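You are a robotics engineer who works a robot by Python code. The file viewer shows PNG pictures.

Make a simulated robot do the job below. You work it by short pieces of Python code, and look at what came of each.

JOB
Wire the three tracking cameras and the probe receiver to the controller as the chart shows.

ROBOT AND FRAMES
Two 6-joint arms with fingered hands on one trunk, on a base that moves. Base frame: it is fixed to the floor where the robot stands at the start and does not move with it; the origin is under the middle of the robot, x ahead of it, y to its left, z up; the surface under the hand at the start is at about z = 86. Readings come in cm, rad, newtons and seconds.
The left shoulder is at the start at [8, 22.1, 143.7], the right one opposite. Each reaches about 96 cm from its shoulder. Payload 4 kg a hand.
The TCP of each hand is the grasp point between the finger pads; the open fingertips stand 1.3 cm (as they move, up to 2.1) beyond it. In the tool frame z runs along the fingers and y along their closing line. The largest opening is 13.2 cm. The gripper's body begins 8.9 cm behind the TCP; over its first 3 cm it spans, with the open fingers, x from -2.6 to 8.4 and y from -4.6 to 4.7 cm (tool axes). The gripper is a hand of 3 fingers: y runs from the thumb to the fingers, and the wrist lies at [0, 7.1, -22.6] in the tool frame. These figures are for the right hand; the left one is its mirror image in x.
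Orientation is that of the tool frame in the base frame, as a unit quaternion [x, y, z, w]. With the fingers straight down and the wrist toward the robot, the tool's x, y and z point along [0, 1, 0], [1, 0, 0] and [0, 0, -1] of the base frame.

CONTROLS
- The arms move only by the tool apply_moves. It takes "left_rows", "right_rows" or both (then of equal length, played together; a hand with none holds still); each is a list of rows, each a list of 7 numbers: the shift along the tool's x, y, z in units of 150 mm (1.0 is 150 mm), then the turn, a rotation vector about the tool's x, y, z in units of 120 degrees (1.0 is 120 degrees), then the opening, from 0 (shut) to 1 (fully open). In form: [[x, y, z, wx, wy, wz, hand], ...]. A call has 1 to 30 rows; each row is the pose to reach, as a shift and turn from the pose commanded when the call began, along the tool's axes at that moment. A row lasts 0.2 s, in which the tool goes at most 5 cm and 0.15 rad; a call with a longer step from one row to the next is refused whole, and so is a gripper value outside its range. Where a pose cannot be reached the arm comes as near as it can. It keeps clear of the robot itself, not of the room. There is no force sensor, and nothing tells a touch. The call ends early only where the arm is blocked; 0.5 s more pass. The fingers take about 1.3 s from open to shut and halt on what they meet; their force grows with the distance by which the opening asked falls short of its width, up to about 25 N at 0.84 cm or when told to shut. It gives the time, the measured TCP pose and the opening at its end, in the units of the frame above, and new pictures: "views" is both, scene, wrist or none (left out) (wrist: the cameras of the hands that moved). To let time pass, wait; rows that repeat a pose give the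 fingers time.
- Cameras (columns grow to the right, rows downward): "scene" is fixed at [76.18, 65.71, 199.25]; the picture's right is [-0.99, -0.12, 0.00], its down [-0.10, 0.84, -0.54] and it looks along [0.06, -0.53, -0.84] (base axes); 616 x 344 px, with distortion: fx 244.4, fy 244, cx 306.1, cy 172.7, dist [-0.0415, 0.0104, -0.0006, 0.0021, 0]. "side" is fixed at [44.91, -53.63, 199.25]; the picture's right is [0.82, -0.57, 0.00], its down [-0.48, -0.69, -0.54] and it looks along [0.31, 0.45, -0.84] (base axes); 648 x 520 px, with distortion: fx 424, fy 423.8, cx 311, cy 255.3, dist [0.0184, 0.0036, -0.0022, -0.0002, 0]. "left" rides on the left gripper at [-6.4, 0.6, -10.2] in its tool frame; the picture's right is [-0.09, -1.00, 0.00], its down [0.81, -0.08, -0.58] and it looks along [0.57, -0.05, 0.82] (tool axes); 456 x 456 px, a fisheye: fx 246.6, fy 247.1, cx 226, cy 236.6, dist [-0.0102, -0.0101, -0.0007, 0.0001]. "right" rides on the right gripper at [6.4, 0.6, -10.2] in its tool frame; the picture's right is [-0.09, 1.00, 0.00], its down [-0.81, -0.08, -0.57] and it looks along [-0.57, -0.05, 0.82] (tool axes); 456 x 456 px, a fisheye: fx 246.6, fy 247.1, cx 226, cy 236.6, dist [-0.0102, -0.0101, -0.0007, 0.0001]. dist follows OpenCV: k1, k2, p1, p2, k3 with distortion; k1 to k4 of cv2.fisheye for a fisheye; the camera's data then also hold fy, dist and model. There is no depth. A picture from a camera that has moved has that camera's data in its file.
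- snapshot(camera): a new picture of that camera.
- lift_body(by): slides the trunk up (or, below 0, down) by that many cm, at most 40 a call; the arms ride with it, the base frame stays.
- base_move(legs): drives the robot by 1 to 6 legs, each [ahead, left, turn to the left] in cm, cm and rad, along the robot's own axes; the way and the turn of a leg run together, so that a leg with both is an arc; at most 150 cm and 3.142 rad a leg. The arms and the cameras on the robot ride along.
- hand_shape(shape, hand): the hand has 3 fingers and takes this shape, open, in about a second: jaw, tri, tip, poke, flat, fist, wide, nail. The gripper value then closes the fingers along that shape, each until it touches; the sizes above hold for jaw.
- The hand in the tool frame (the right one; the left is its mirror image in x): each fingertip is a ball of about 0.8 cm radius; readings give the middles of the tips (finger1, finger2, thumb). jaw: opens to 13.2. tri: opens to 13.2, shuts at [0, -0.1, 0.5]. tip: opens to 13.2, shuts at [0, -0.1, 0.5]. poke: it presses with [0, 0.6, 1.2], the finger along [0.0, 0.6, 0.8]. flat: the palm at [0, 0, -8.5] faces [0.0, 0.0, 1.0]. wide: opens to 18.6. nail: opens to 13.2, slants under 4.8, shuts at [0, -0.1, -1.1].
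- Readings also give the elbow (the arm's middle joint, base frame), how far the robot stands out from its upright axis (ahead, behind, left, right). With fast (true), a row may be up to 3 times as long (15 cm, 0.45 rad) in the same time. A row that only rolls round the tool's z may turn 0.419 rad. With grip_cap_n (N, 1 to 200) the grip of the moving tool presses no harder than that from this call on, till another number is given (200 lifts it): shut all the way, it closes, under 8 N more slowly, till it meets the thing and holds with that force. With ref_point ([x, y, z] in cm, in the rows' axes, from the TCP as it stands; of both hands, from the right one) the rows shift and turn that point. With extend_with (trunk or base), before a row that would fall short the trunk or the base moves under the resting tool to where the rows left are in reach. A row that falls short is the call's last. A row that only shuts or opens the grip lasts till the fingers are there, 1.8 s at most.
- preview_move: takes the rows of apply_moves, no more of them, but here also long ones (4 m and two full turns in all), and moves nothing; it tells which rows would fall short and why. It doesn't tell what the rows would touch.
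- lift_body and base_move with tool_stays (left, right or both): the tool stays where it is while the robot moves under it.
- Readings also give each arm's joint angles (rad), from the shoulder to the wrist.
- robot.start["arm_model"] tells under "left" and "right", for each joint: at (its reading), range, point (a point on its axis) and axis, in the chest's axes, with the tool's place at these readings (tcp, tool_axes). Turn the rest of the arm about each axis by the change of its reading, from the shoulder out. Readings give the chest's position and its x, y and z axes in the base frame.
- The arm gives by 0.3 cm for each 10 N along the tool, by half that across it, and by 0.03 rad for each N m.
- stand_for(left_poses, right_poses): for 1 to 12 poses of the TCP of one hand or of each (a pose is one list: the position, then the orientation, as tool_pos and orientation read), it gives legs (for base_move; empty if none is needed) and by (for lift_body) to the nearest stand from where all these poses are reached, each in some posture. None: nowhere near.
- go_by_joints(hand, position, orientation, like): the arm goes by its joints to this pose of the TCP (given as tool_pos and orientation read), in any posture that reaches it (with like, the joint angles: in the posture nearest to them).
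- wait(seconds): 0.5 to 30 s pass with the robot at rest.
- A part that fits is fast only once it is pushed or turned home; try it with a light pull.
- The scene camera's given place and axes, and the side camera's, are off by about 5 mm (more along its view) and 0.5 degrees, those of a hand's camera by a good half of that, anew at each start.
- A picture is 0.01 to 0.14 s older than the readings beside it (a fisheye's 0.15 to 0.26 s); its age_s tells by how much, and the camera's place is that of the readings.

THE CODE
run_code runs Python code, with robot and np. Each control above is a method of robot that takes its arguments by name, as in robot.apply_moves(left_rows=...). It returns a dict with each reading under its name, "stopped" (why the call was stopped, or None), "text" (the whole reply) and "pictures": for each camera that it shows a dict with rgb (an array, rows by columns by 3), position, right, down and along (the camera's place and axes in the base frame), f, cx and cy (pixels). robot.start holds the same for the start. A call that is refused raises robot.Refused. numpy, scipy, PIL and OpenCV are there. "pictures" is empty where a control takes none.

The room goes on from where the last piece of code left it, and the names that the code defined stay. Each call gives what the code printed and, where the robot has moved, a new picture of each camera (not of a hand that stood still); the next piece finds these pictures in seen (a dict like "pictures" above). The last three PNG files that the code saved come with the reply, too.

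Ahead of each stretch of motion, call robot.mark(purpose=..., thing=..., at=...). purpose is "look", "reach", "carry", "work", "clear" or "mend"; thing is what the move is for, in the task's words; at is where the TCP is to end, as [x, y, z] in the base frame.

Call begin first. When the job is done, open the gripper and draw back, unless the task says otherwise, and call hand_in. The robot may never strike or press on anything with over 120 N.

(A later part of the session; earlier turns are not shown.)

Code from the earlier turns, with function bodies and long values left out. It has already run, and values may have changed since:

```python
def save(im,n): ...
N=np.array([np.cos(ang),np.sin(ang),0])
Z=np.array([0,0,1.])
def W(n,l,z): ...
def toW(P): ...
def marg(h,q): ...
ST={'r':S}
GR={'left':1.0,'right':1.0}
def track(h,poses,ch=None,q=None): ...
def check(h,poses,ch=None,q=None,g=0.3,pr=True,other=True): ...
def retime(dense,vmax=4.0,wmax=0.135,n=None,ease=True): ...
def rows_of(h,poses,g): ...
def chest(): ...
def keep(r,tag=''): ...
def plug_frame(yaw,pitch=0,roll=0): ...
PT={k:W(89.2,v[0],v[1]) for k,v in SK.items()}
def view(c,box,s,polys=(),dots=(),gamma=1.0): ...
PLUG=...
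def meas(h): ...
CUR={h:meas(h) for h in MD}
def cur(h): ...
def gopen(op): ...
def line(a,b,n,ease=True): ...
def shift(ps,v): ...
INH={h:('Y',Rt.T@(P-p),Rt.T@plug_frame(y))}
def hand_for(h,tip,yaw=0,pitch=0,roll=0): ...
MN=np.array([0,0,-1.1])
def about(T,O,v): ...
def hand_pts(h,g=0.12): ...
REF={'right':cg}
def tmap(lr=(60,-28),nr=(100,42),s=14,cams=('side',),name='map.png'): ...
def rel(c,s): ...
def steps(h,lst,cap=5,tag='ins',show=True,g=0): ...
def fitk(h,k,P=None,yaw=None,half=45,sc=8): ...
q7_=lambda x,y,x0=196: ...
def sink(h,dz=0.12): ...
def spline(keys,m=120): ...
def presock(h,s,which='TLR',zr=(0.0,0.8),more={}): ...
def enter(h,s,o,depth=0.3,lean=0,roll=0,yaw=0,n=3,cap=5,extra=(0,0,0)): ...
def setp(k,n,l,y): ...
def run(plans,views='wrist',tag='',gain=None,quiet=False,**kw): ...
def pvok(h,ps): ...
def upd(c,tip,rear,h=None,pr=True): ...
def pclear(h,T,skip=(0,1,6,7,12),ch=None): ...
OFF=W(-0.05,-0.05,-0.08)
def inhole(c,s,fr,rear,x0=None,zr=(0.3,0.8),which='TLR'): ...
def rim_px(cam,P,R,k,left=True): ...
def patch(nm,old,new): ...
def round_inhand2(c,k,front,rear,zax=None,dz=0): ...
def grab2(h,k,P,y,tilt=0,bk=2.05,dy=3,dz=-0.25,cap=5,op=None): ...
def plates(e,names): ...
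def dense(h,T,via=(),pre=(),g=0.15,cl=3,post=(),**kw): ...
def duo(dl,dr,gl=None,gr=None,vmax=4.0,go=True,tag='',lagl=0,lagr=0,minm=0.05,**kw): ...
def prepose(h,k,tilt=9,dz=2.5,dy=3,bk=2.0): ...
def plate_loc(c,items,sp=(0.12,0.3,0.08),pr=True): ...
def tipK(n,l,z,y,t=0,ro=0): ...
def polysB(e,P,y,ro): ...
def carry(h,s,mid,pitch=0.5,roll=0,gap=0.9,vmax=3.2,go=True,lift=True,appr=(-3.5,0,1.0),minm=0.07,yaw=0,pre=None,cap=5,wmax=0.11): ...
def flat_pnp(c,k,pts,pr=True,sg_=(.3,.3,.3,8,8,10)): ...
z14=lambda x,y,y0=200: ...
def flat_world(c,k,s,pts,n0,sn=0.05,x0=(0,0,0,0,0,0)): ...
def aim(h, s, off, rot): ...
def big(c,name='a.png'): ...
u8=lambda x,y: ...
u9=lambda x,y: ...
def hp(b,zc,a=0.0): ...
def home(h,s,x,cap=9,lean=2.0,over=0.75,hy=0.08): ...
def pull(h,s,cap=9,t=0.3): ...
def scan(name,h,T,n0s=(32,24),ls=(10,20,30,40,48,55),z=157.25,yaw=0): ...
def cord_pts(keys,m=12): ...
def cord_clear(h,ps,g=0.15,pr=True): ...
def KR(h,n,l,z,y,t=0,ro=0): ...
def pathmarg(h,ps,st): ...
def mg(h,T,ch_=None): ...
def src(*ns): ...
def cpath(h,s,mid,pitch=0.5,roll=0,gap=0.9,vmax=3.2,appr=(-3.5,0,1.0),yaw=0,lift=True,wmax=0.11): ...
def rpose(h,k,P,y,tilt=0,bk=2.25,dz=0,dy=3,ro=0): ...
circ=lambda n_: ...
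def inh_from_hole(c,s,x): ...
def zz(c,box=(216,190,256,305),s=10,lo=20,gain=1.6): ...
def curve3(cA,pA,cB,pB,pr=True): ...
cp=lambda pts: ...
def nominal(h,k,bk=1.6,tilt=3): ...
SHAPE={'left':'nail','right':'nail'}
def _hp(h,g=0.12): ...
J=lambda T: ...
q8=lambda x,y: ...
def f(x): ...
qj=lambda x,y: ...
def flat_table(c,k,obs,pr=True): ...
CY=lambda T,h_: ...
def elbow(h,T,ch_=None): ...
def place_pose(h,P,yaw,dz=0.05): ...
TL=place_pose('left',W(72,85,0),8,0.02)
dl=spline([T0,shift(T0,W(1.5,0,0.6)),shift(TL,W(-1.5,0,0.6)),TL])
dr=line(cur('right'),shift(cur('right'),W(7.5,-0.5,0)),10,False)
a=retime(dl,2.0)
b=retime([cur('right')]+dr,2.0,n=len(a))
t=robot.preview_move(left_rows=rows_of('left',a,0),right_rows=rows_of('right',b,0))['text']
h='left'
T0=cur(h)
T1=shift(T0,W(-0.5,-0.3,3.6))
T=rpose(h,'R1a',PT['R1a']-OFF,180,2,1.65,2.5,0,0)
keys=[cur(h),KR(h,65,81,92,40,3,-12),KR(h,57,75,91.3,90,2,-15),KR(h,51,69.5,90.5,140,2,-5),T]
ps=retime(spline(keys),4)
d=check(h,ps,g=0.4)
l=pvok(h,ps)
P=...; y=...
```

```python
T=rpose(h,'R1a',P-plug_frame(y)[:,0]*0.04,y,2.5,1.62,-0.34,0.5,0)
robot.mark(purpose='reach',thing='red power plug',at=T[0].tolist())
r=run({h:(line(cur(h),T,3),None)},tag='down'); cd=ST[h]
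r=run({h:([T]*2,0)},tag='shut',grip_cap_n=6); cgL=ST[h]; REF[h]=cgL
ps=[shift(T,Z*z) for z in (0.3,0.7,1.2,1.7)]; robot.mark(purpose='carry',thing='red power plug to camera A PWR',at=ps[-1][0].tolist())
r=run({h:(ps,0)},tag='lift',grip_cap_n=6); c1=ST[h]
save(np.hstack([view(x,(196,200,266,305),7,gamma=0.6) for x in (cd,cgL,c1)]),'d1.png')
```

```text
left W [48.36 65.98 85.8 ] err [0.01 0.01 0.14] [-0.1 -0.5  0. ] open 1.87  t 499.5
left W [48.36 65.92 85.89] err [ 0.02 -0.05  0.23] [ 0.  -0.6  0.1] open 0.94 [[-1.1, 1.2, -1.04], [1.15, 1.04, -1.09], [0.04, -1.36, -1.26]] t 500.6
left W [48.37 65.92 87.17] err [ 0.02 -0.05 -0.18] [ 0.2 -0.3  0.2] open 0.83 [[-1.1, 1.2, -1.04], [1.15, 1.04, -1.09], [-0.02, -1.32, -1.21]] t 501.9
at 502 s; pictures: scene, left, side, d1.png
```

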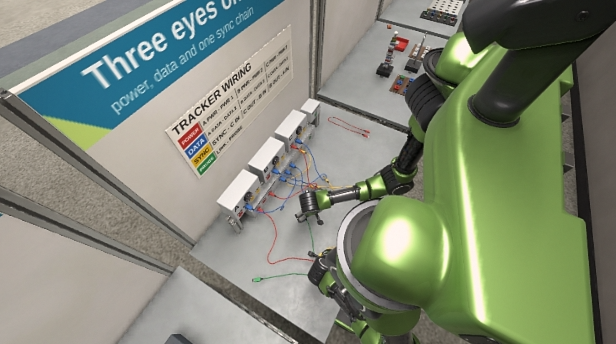

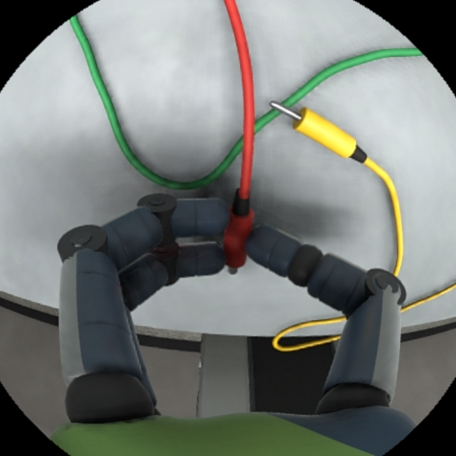

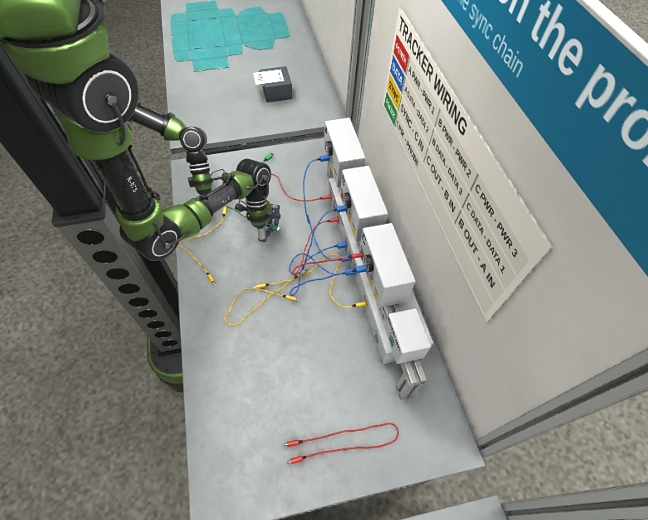

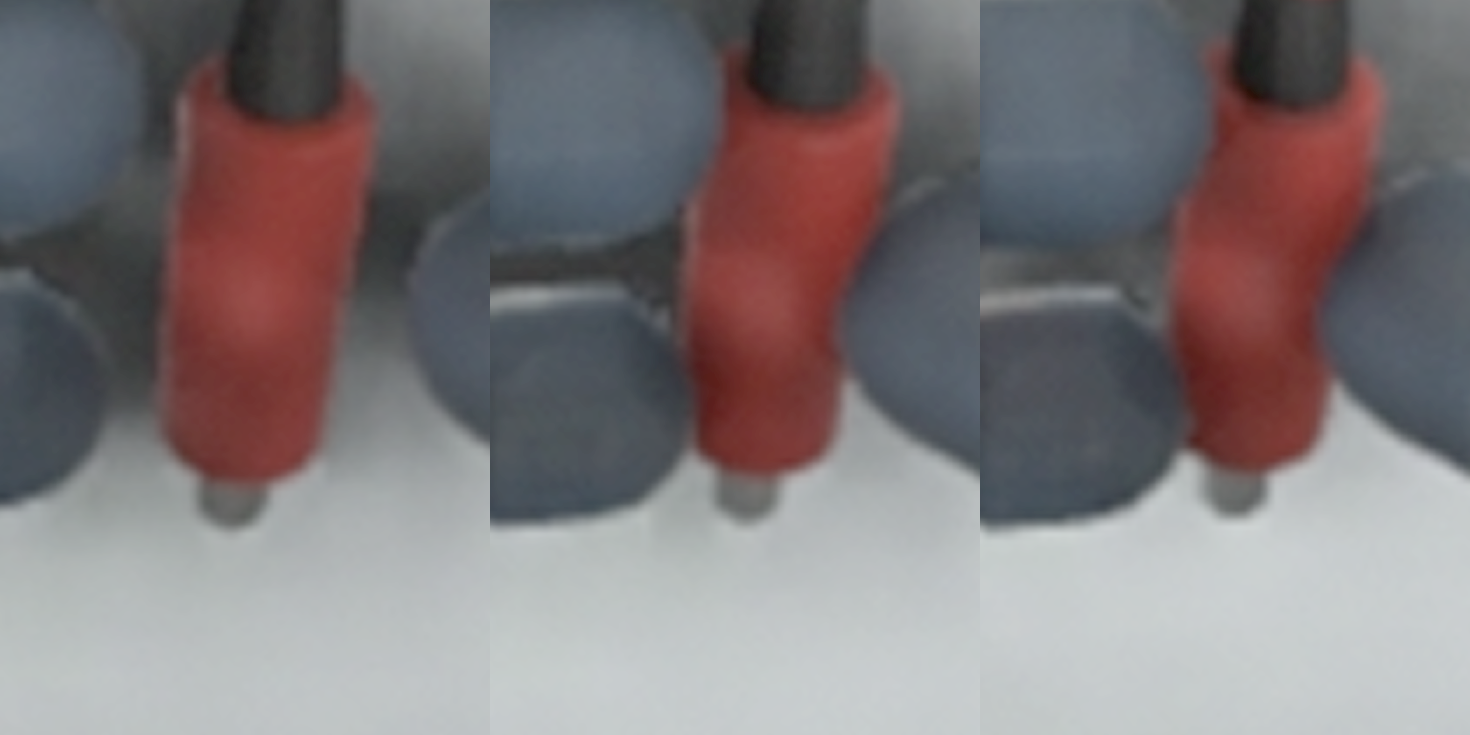

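```python
INH['left']=round_inhand2(cgL,'R',q7_(757,477),q7_(808,118)); sink('left',0.1); upd(c1,q7_(1235,520),q7_(1292,110))
ch=chest(); h='left'
for dn,pit in ((0,1),(0.4,2),(0.85,4)):
    T_=hand_for('left',PT['APWR']+dn*N,0,pit,-23); Pw=toW(hand_pts(h,0.06)[0]@T_[1].T+T_[0]); print(dn,'front finger n',Pw[6].round(2),Pw[0].round(2),CY(T_,h).round(1),pclear(h,T_))
mid=[KR(h,47,67.5,89.5,150,2,-2),KR(h,48,71,90,105,2,-9),KR(h,52,74,90.5,60,5,-15),KR(h,59,74.5,93,25,13,-17),KR(h,68,72,98.5,5,22,-20),KR(h,77,69,102.5,0,16,-23)]
pl=cpath(h,'APWR',mid,pitch=1.5,roll=-23,appr=(-3,0.3,0.4),lift=False,vmax=2.8,wmax=0.115); check(h,pl,g=0.06); cord_clear(h,pl,g=0.06); pvok(h,pl); print([round(float(marg(h,q)),2) for q in track(h,pl)])
```

```text
len 2.82 mid [ 0.15 -0.14 -0.82] front [ 1.51 -0.14 -0.77] dir [ 0.999 -0.002  0.034]
in hand: fwd -0.06 left -0.03 yaw 0.1 pitch 3.0
0 front finger n [ 85.69  66.51 103.66] [ 88.09  66.49 103.67] 0.2 (-0.3, 1, 5, 0.19)
0.4 front finger n [ 86.08  66.51 103.6 ] [ 88.48  66.49 103.65] 0.2 (-0.5, 1, 5, 0.21)
0.85 front finger n [ 86.51  66.51 103.47] [ 88.9   66.49 103.6 ] 0.2 (-0.7, 1, 5, 0.24)
left {'n': 37, 'marg': np.float64(0.15), 'at': 34, 'jstep': np.float64(0.14), 'clear': (0.3, 6, 3), 'cat': 36, 'other': np.float64(7.7), 'qend': [-0.16, 0.22, 1.57, -0.3, -1.82, -1.5]}
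{'B1': (21.6, 36, 8), 'B2': (29.3, 36, 7), 'B3': (1.7, 36, 7), 'R2': (21.6, 36, 7)} of 37
preview: left hand would fall short: row 28, 29, 30 (row 28: joint 5 at its end (1 is at the shoulder); short by 4.3 cm and 5.498 rad; another posture of the arm reaches the last pose; with extend_with the robot looks for a place from which the rows are in reach)
[0.47, 0.47, 0.48, 0.48, 0.49, 0.49, 0.49, 0.44, 0.39, 0.35, 0.31, 0.28, 0.26, 0.24, 0.23, 0.22, 0.22, 0.23, 0.24, 0.26, 0.29, 0.32, 0.36, 0.4, 0.44, 0.49, 0.51, 0.49, 0.49, 0.49, 0.49, 0.4, 0.29, 0.2, 0.15, 0.17, 0.18]
at 502 s; pictures: scene, side
```

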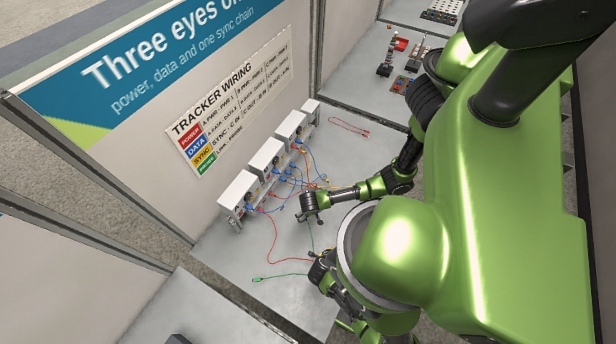

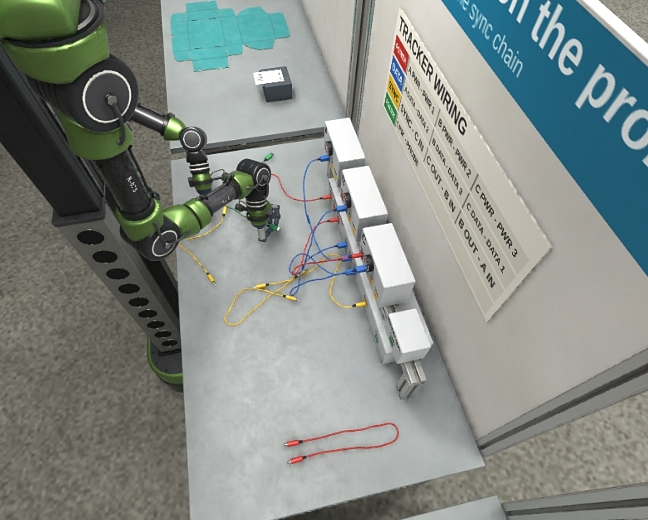

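```python
d_=plug_frame(y)[:,0]; Tn=shift(about(T,T[0]+T[1]@MN,-plug_frame(y)[:,1]*1.0),-d_*0.3+Z*0.02)
robot.mark(purpose='reach',thing='red power plug: shift the grip back',at=Tn[0].tolist())
Tu=shift(T,Z*0.12); run({h:([shift(T,Z*0.7),Tu],0)},views='none',grip_cap_n=6); CUR[h]=Tu
r=run({h:([Tu,shift(Tn,Z*0.1),Tn],gopen(1.5))},tag='down'); cd=ST[h]
r=run({h:([Tn]*2,0)},tag='shut',grip_cap_n=6); cgL=ST[h]; REF[h]=cgL; T=Tn
ps=[shift(T,Z*z) for z in (0.3,0.7,1.2,1.7)]; robot.mark(purpose='carry',thing='red power plug to camera A PWR',at=ps[-1][0].tolist())
r=run({h:(ps,0)},tag='lift',grip_cap_n=6); c1=ST[h]
save(np.hstack([view(x,(196,200,266,305),7,gamma=0.6) for x in (cd,cgL,c1)]),'d1.png')
```

```text
left W [48.37 65.88 85.81] err [ 0.03 -0.09  0.04] [ 0.1 -0.4  0. ] open 0.86 [[-1.1, 1.2, -1.04], [1.15, 1.04, -1.09], [-0.03, -1.26, -1.35]] t 502.8
left W [48.58 65.97 85.83] err [-0.05 -0.01  0.16] [-0.2 -0.5 -0. ] open 1.71  t 504.4
left W [48.66 65.86 85.85] err [ 0.04 -0.12  0.18] [-0.  -0.6  0.1] open 0.84 [[-1.22, 1.21, -1.15], [1.26, 1.08, -1.08], [-0.01, -1.09, -1.24]] t 505.4
left W [48.64 66.05 87.23] err [ 0.01  0.08 -0.14] [ 0.  -0.3  0. ] open 0.77 [[-1.22, 1.21, -1.15], [1.26, 1.08, -1.08], [0.0, -1.15, -1.23]] t 506.6
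at 507 s; pictures: scene, left, side, d1.png
```

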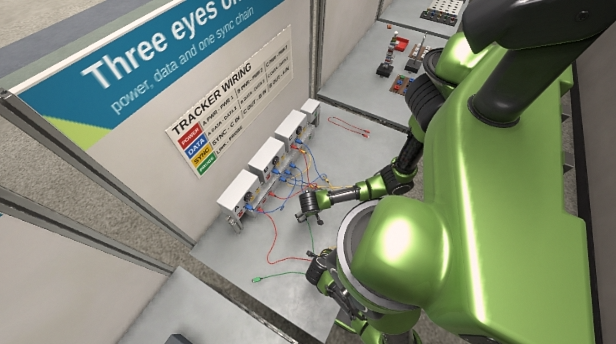

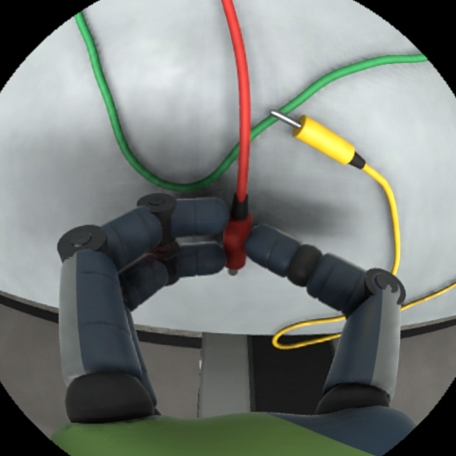

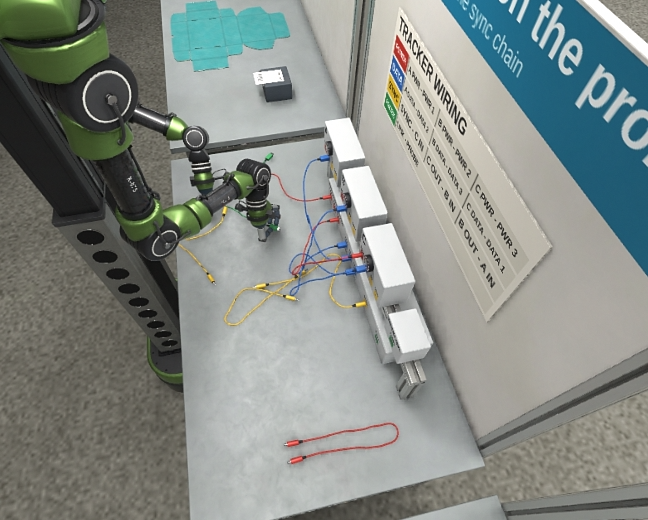

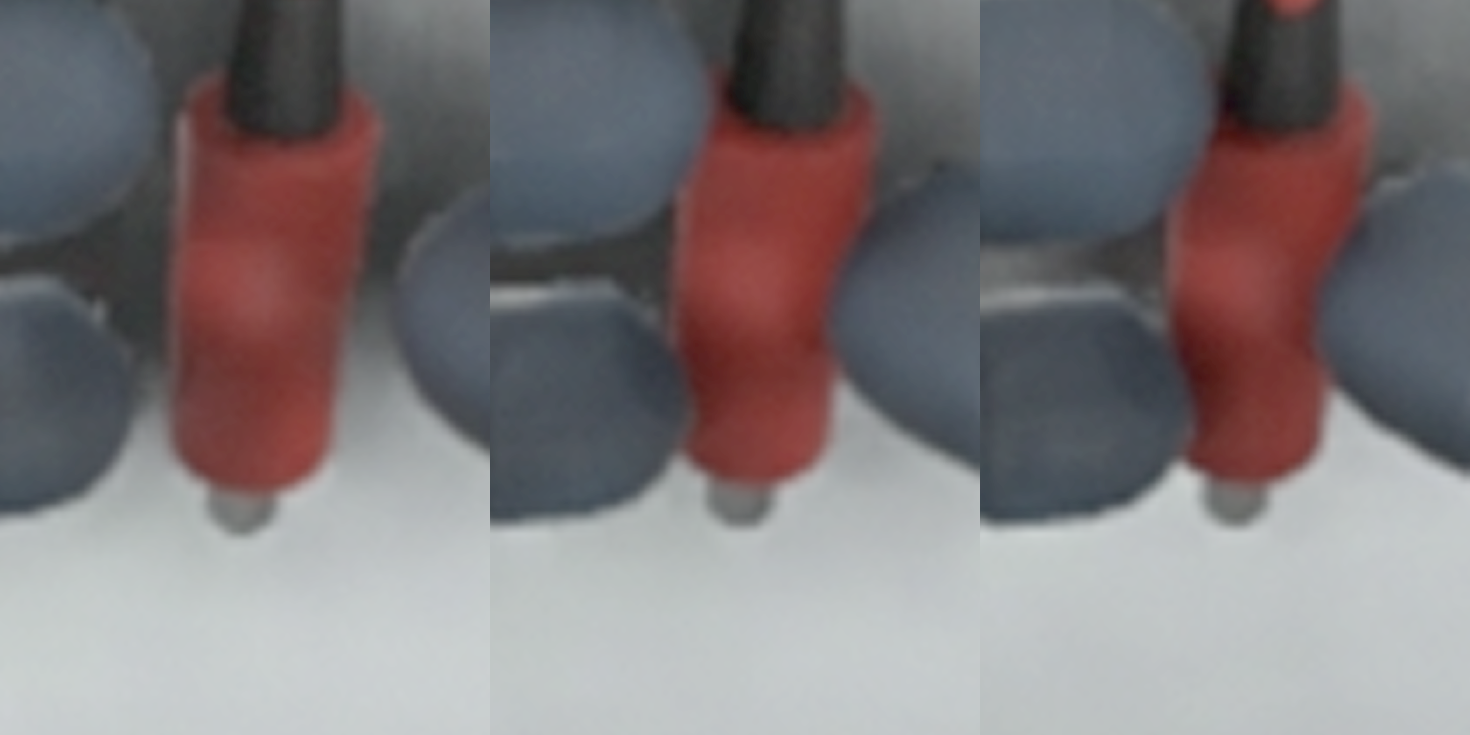

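```python
INH['left']=round_inhand2(cgL,'R',q7_(752,486),q7_(790,138)); sink('left',0.1)
pl=cpath(h,'APWR',mid,pitch=2.5,roll=-23,appr=(-3,0.3,0.4),lift=False,vmax=2.8,wmax=0.115); d=check(h,pl,g=0.06); k1=[i for i,p in enumerate(pl) if toW(p[0])[0]>62][0]; print(k1,len(pl))
keys=[cur(h)]+mid[:4]+[KR(h,63,73.7,95.3,14,18,-18.5)]; ps=retime(spline(keys),2.8,0.115); d=check(h,ps,g=0.06); l=pvok(h,ps)
if d['marg']>0.06 and 'every row' in l:
    robot.mark(purpose='carry',thing='red power plug to camera A PWR',at=pl[-1][0].tolist())
    r=run({h:(ps,0)},tag='turn',grip_cap_n=6); c2=ST[h]
    save(np.hstack([view(x,(196,200,266,305),7,gamma=0.6) for x in (c1,c2)]),'d1.png')
    tmap((92,42),(92,36),18,cams=('scene','side'),name='map2.png')
```

```text
len 2.79 mid [ 0.24 -0.08 -0.84] front [ 1.6  -0.11 -0.77] dir [ 0.998 -0.027  0.05 ]
left {'n': 37, 'marg': np.float64(0.22), 'at': 16, 'jstep': np.float64(0.13), 'clear': (0.6, 6, 3), 'cat': 36, 'other': np.float64(7.7), 'qend': [-0.17, 0.16, 1.65, -0.31, -1.76, -1.46]}
26 37
left {'n': 28, 'marg': np.float64(0.22), 'at': 16, 'jstep': np.float64(0.12), 'clear': (1.5, 8, 6), 'cat': 0, 'other': np.float64(8.3), 'qend': [-0.3, -0.56, 2.05, -0.46, -1.49, -0.84]}
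preview: every row is in reach
left W [63.34 73.5  94.26] err [-0.07  0.04 -0.04] [ 0.  -0.1 -0.1] open 0.76 [[-1.22, 1.21, -1.15], [1.26, 1.08, -1.08], [0.0, -1.15, -1.23]] t 512.6
at 513 s; pictures: scene, left, side, d1.png, map2.png
```

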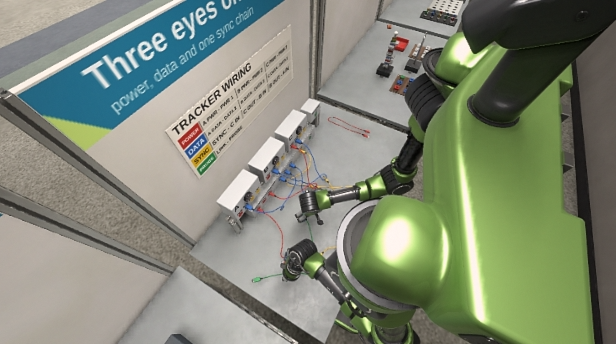

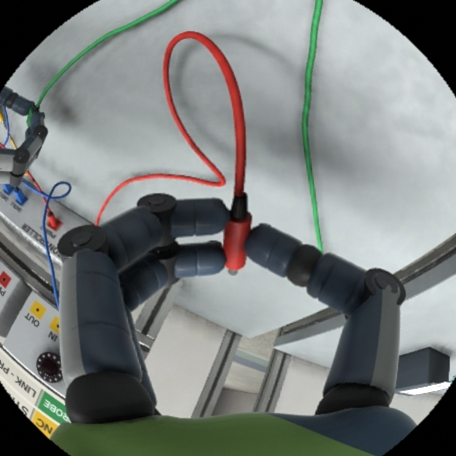

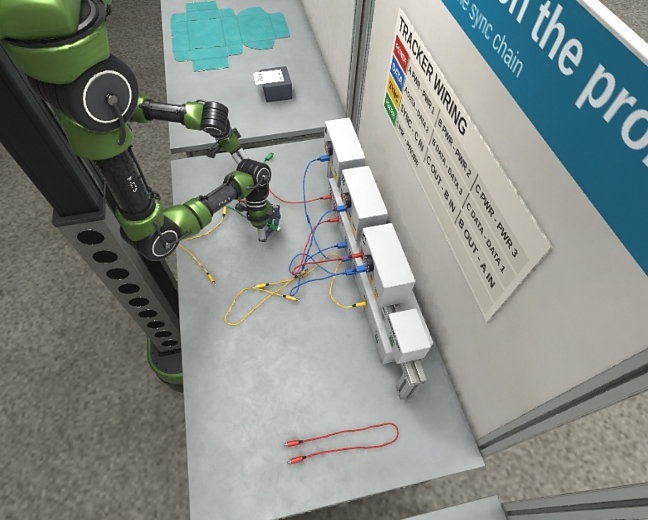

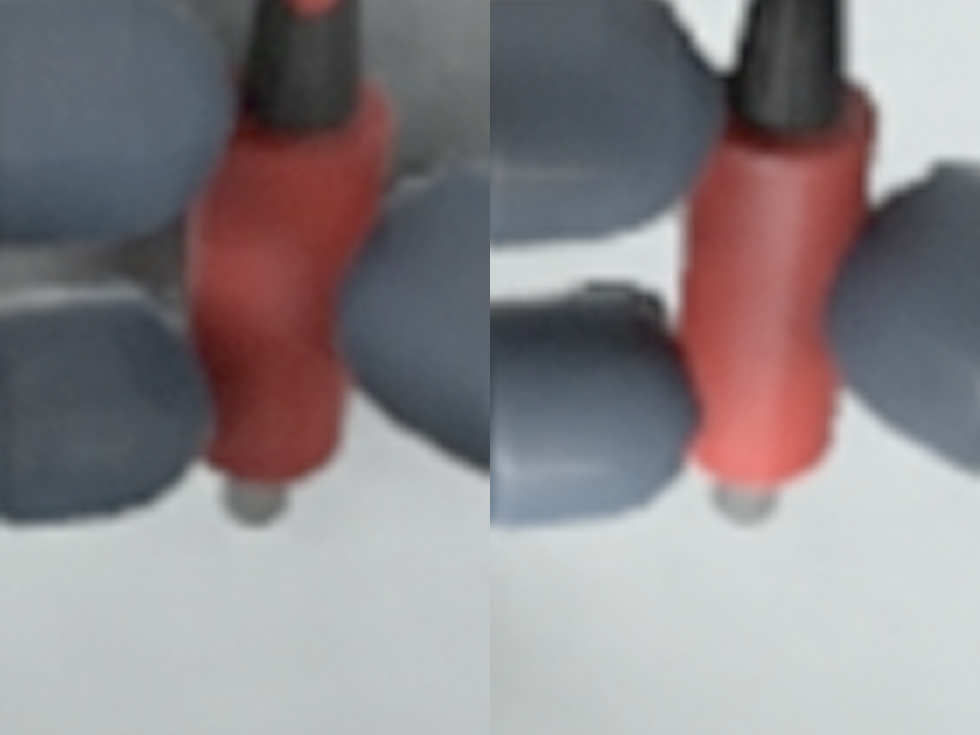

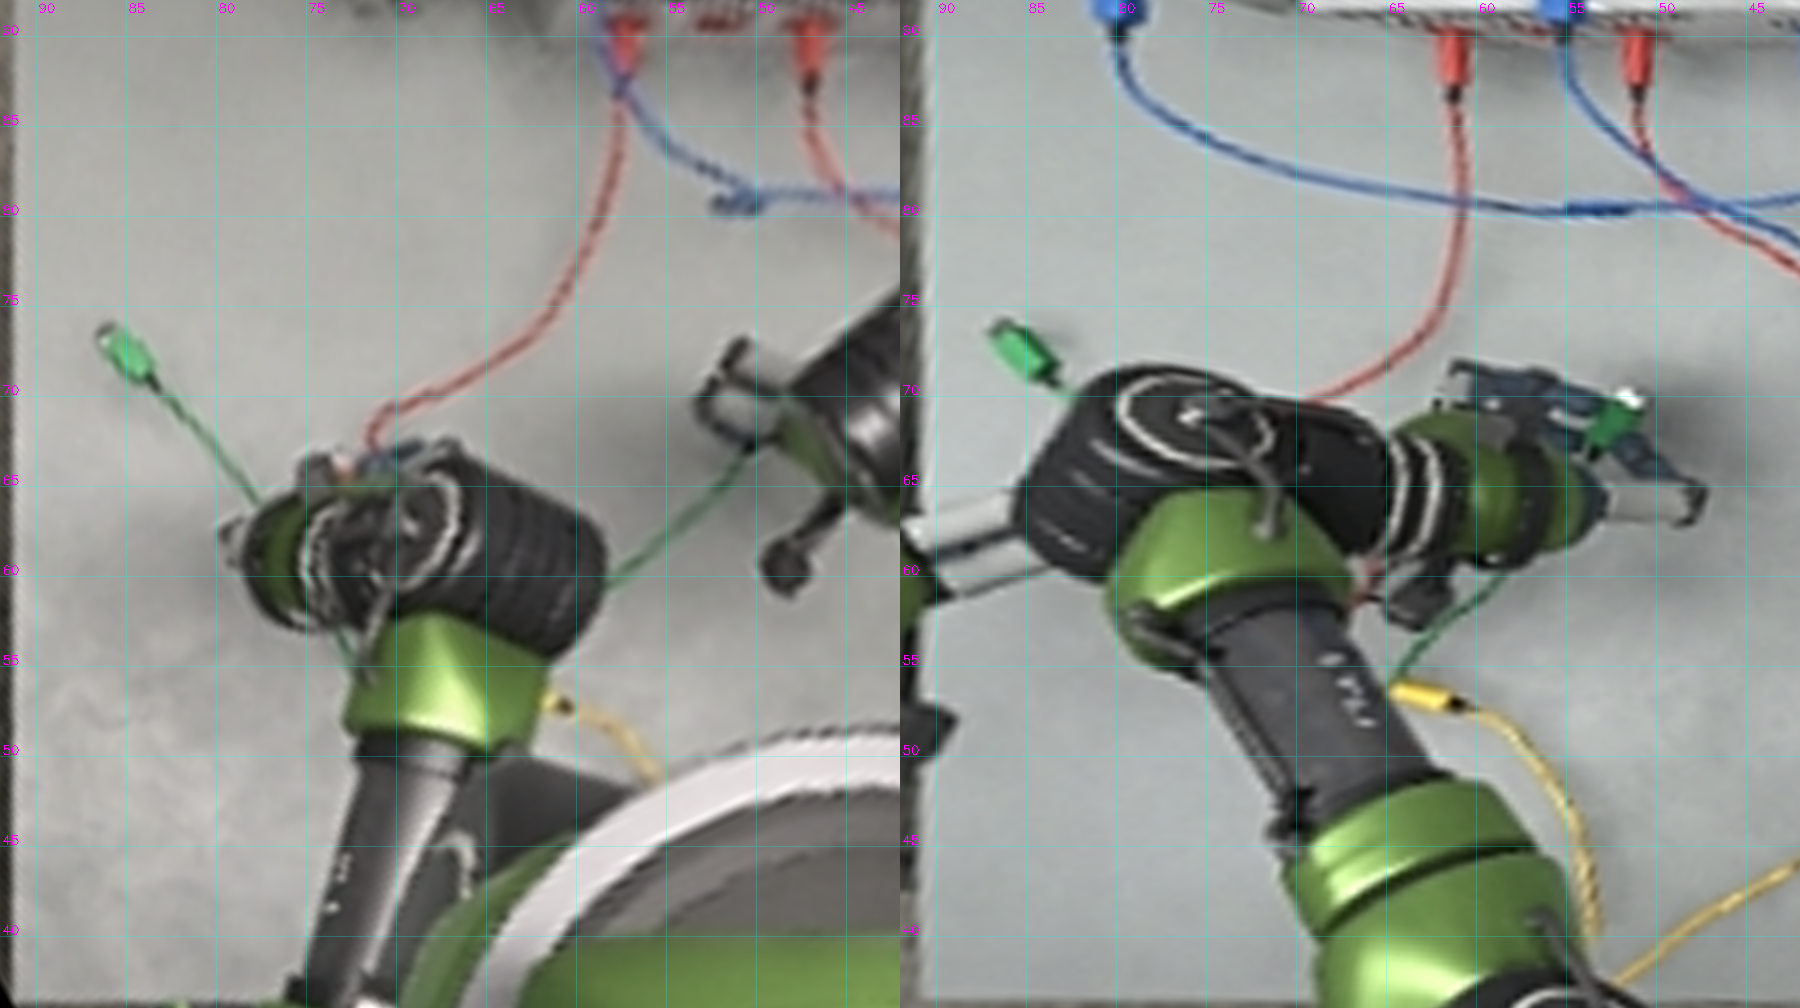

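```python
h='left'
print(INH['left'][1].round(2), PLUG)
carry('left','APWR',[KR(h,68,72,98.5,5,22,-20),KR(h,77,69,102.5,0,16,-23)],pitch=2.5,roll=-23,appr=(-3,0.3,0.4),lift=False,cap=6,vmax=2.8,go=False)
from PIL import Image
for k in ['scene','side']:
    p=robot.snapshot(camera=k)['pictures'][k]
    Image.fromarray(p['rgb']).resize((p['rgb'].shape[1]*2,p['rgb'].shape[0]*2),Image.LANCZOS).save('now_%s.png'%k)
```

```text
[ 0.31 -0.09 -0.74] {'Y': {'w': 1.1, 't': 1.1, 'Lb': 2.8, 'pin': 1.2, 'pw': 0.35, 'pt': 0.35, 'round': True}, 'R': {'w': 1.13, 't': 1.13, 'Lb': 2.72, 'pin': 0.85, 'pw': 0.5, 'pt': 0.5, 'round': True}, 'B': {'w': 1.45, 't': 1.1, 'Lb': 2.7, 'pin': 1.08, 'pw': 1.15, 'pt': 0.8, 'round': False}, 'G': {'w': 1.5, 't': 0.82, 'Lb': 2.65, 'pin': 0.72, 'pw': 1.18, 'pt': 0.42, 'round': False}, 'S': {'w': 1.1, 't': 1.45, 'Lb': 2.7, 'pin': 1.08, 'pw': 0.8, 'pt': 1.15, 'round': False}}
left {'n': 12, 'marg': np.float64(0.22), 'at': 9, 'jstep': np.float64(0.12), 'clear': (0.5, 6, 3), 'cat': 11, 'other': np.float64(7.7), 'qend': [-0.17, 0.16, 1.65, -0.31, -1.76, -1.46]}
at face (0.3, 6, 3, 0.26) lean 5.2
preview: every row is in reach
NOT RUN [([64.0, 73.0, 95.0], 0.51), ([67.0, 72.0, 97.0], 0.49), ([72.0, 70.0, 99.0], 0.49), ([76.0, 69.0, 101.0], 0.39), ([81.0, 68.0, 102.0], 0.24), ([85.0, 67.0, 102.0], 0.24)]
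at 513 s; pictures: scene, side, now_scene.png, now_side.png
```

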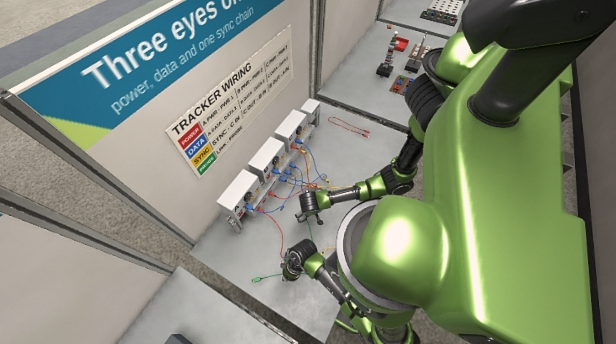

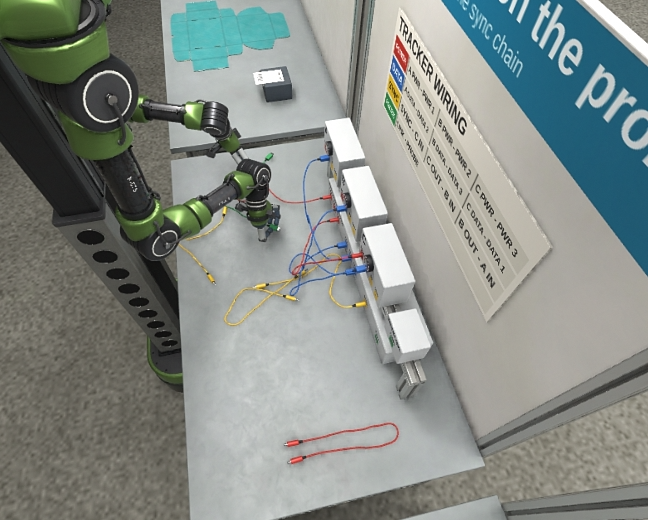

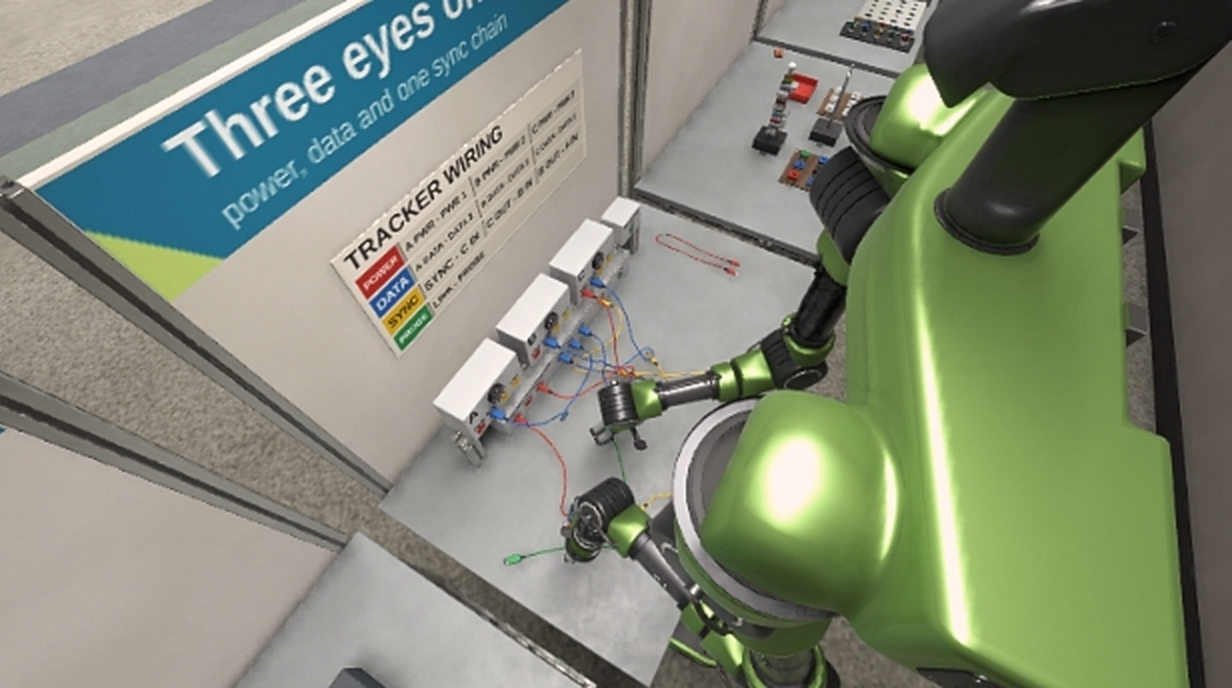

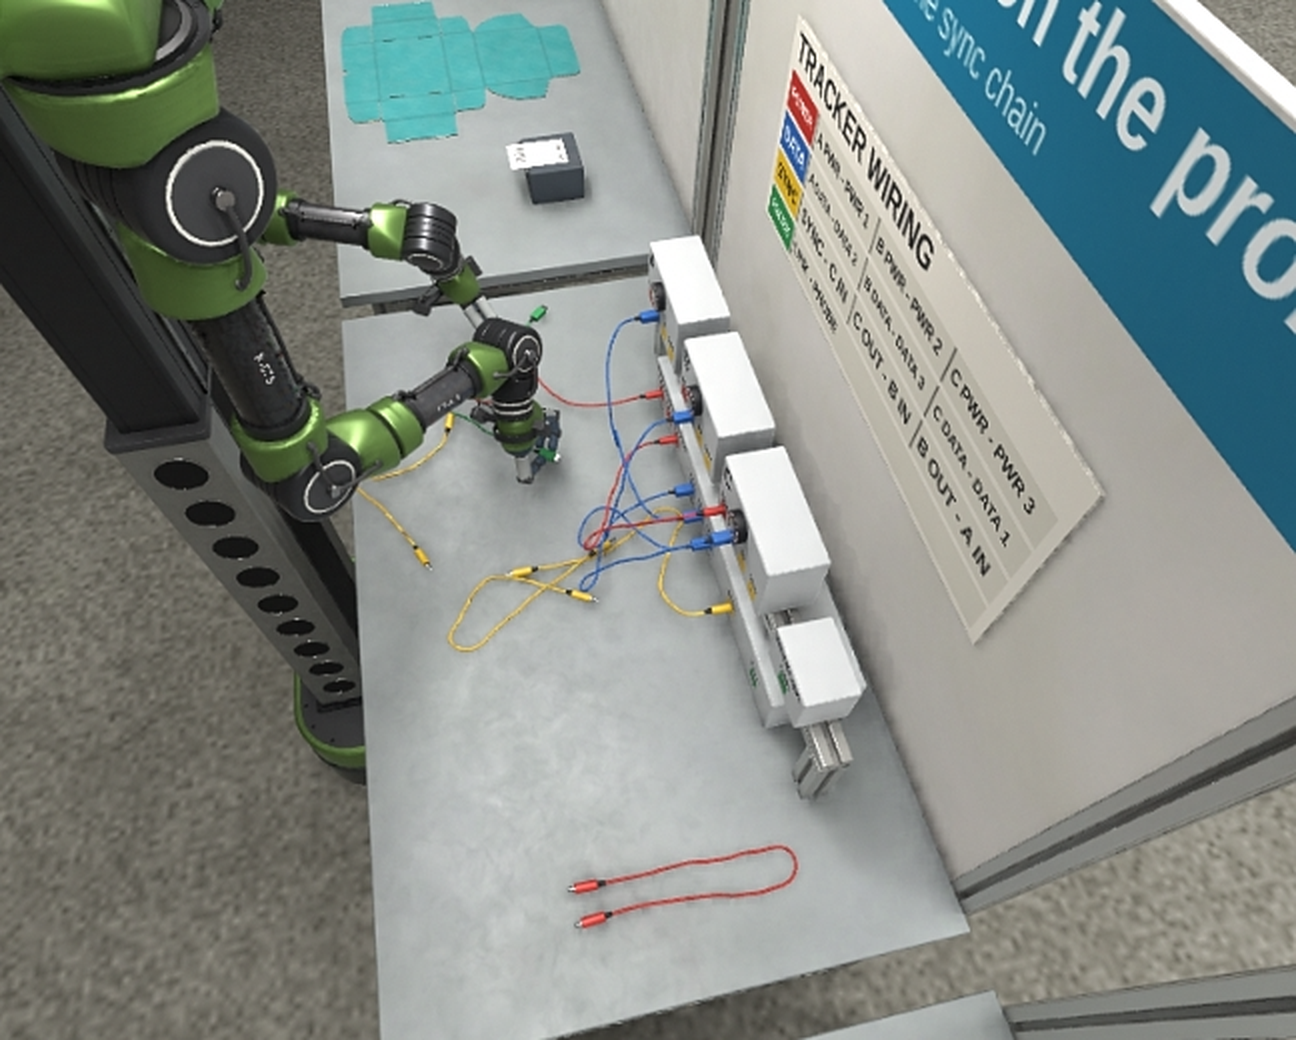

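```python
h='left'
ok=carry('left','APWR',[KR(h,68,72,98.5,5,22,-20),KR(h,77,69,102.5,0,16,-23)],pitch=2.5,roll=-23,appr=(-3,0.3,0.4),lift=False,cap=6,vmax=2.8)
if ok: c=presock('left','APWR')
```

```text
left {'n': 12, 'marg': np.float64(0.22), 'at': 9, 'jstep': np.float64(0.12), 'clear': (0.5, 6, 3), 'cat': 11, 'other': np.float64(7.7), 'qend': [-0.17, 0.16, 1.65, -0.31, -1.76, -1.46]}
at face (0.3, 6, 3, 0.26) lean 5.2
preview: every row is in reach
left W [ 86.02  67.39 102.17] err [ 0.05  0.08 -0.01] [-0.1 -0.2  0. ] open 0.76 [[-1.22, 1.21, -1.15], [1.26, 1.08, -1.08], [0.0, -1.15, -1.23]] t 515.5
loc-cmd [-0.07 -0.12 -0.13] loc-meas [-0.1  -0.16 -0.12] res {'T': 0.0, 'L': 0.0, 'R': 0.0}
tip-socket [-0.9  -0.03 -0.05] yaw 0.1 pitch 2.7 roll -23.1 lean 5.4
at 515 s; pictures: scene, left, side, d1.png
```

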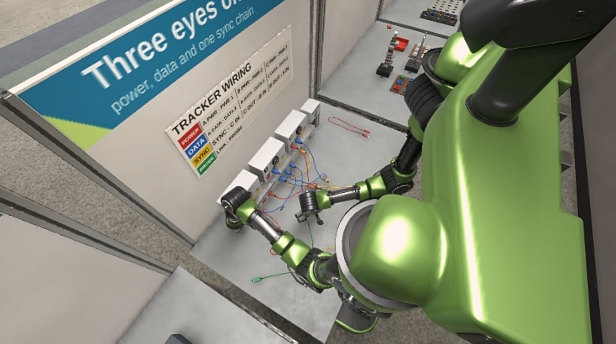

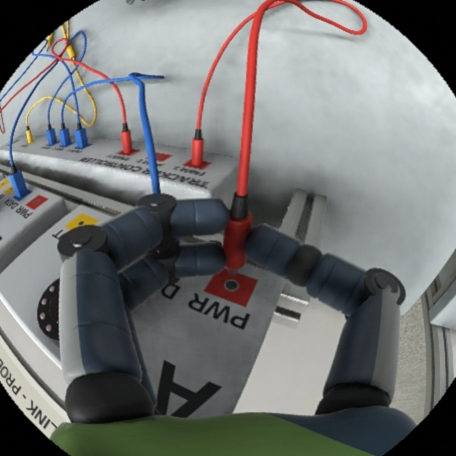

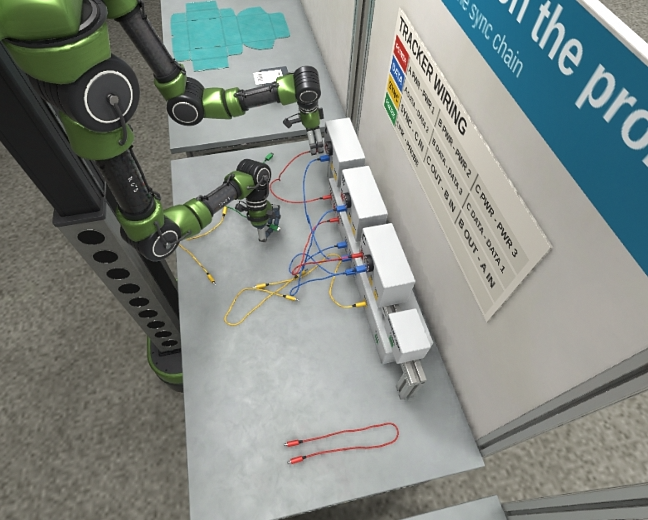

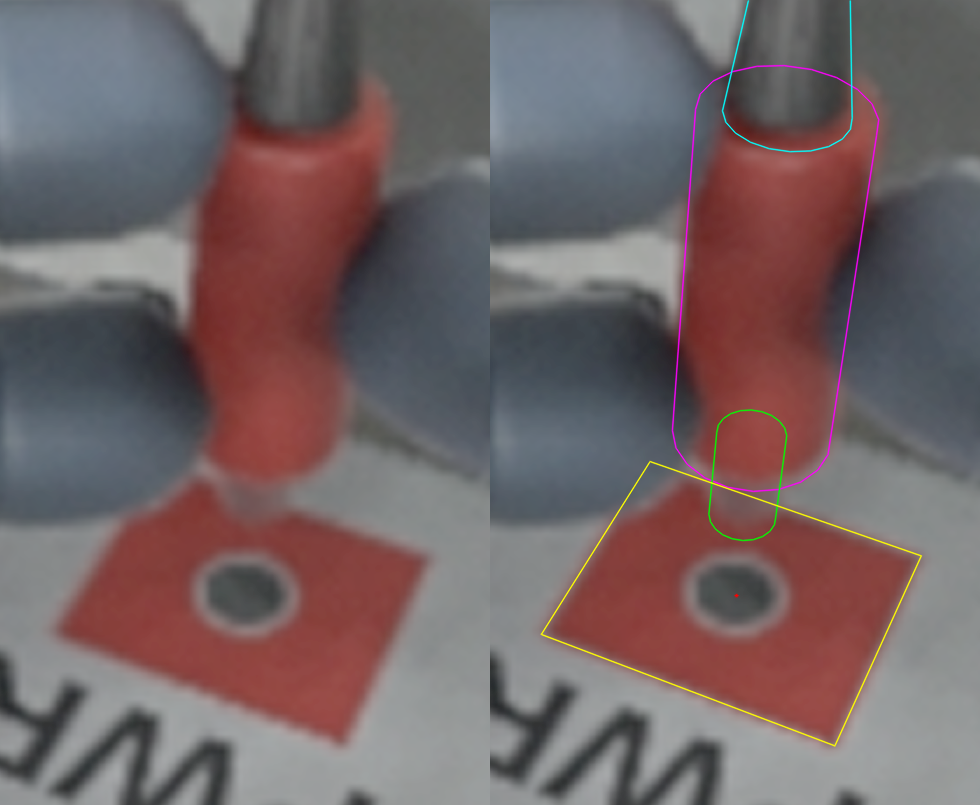

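```python
c=ST['left']
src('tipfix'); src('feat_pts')
print(INH['left'][1].round(2))
I0=INH['left']
upd(c,q7_(252,527,190),q7_(298,140,190))
o=rel(c,'APWR')
print(INH['left'][1].round(2))
save(zz(c,(200,190,250,305)),'a.png')
```

```text
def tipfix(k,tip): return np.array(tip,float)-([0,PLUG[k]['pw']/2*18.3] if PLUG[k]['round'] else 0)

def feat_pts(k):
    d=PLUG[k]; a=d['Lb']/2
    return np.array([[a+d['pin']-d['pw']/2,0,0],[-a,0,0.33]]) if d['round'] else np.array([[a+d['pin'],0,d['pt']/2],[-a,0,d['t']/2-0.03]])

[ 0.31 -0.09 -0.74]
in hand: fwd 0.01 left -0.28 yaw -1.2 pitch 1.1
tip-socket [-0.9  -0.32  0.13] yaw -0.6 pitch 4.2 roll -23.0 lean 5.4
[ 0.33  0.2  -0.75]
at 515 s; pictures: a.png
```

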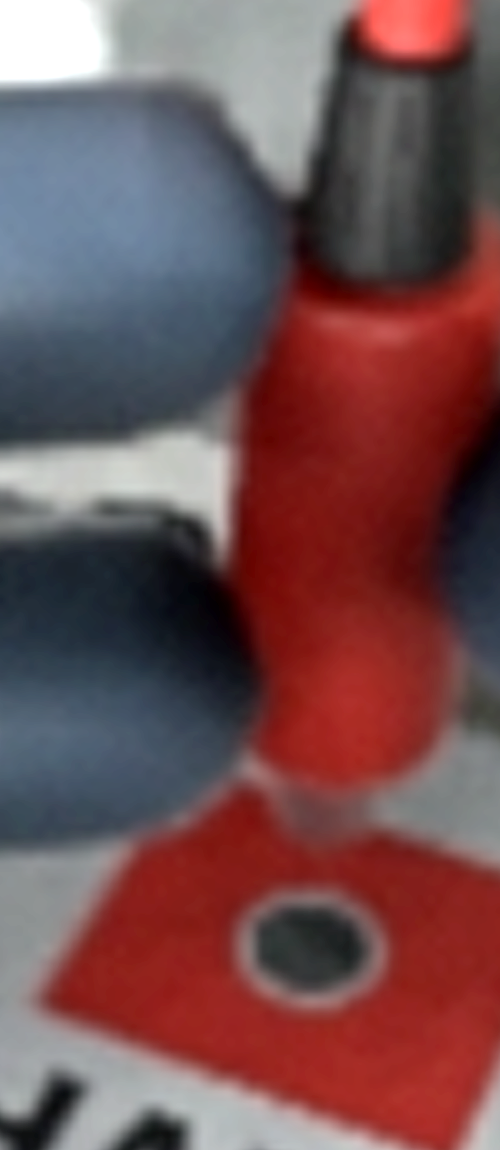

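```python
INH['left']=I0
upd(c,q7_(252,527),q7_(298,140))
o=rel(c,'APWR')
print(INH['left'][1].round(2))
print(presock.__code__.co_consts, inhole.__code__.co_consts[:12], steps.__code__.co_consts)
import inspect
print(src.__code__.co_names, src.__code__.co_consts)
```

```text
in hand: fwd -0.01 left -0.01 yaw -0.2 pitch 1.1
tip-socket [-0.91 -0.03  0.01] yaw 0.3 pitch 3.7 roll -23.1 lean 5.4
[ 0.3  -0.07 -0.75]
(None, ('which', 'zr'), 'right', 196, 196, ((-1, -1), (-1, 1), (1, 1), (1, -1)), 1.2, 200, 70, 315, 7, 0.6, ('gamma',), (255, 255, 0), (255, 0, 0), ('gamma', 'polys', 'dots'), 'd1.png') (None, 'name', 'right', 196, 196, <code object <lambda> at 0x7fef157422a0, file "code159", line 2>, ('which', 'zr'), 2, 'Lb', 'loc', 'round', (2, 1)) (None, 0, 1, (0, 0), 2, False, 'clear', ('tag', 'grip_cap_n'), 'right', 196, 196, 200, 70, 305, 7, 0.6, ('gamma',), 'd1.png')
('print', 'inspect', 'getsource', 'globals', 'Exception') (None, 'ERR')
at 515 s; pictures: none, as the robot has not moved
```

```python
c=enter('left','APWR',o,depth=0.4,lean=-0.7,n=3,cap=6)
```

```text
clear (0.1, 1, 5, 0.25)
left W [ 86.99  67.38 102.25] err [-0.31 -0.    0.05] [ 0.  -0.2 -0.1] open 0.74 [[-1.22, 1.21, -1.15], [1.26, 1.08, -1.08], [0.0, -1.15, -1.23]] t 516.6
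at 517 s; pictures: scene, left, side, d1.png
```

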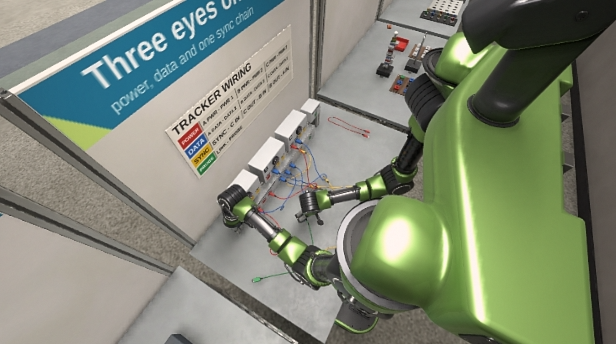

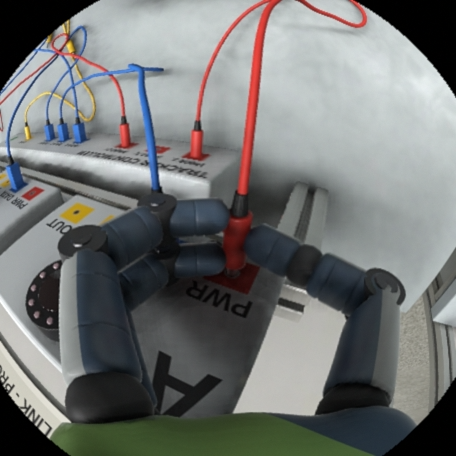

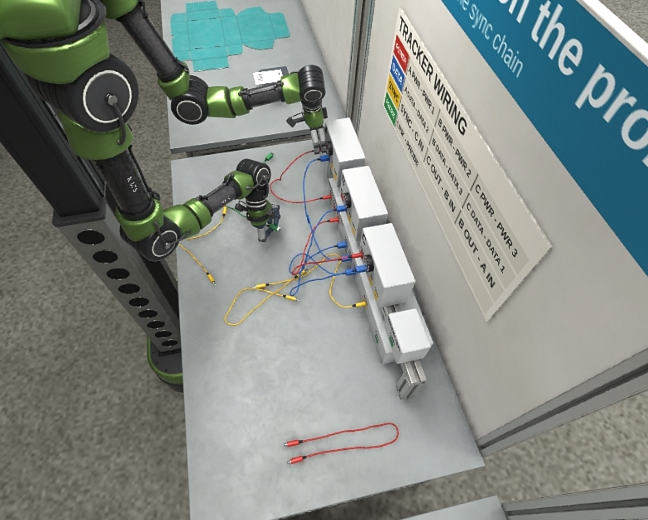

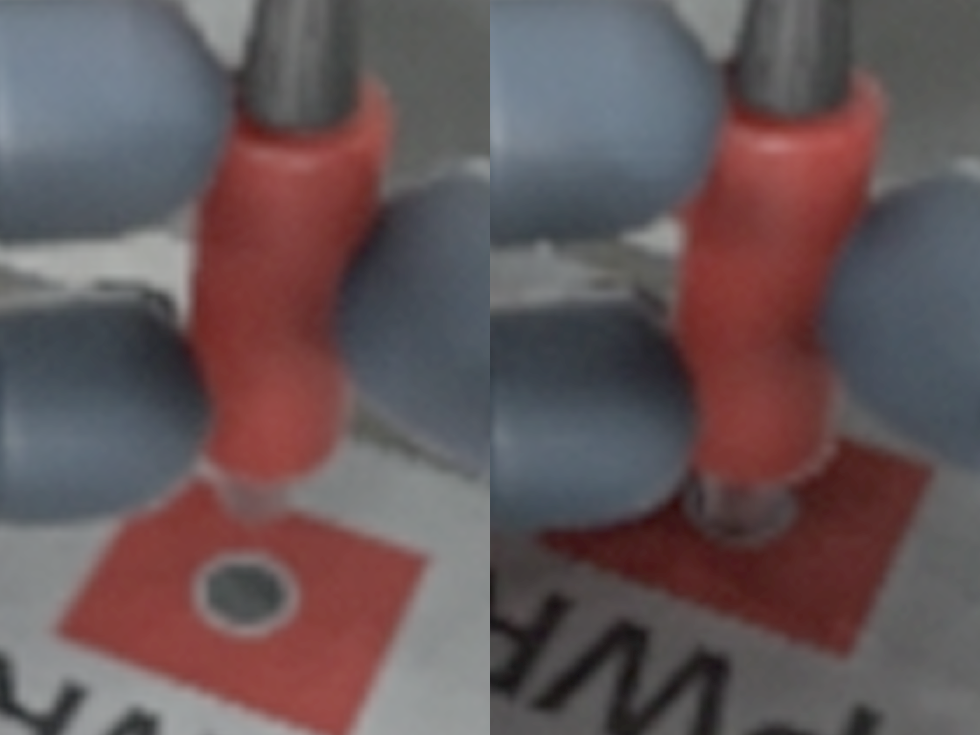

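```python
c=ST['left']
x=inhole(c,'APWR',(262,483),(298,128))
big(c)
print(pclear('left',meas('left')))
```

```text
loc-cmd [-0.76 -0.21  0.17] loc-meas [-0.45 -0.21  0.11] res {'T': -0.02, 'L': -0.15, 'R': -0.15}
gap 0.66 yaw 6.5 pitch 11.5 res [ 2.3  0.2 -0.5 -0.1] mid in tool [ 0.77 -0.21 -0.12] was [ 0.3  -0.07 -0.75] grip off axis [-0.3  -0.53]
(0.4, 6, 3, 0.25)
at 517 s; pictures: d2.png, a.png
```

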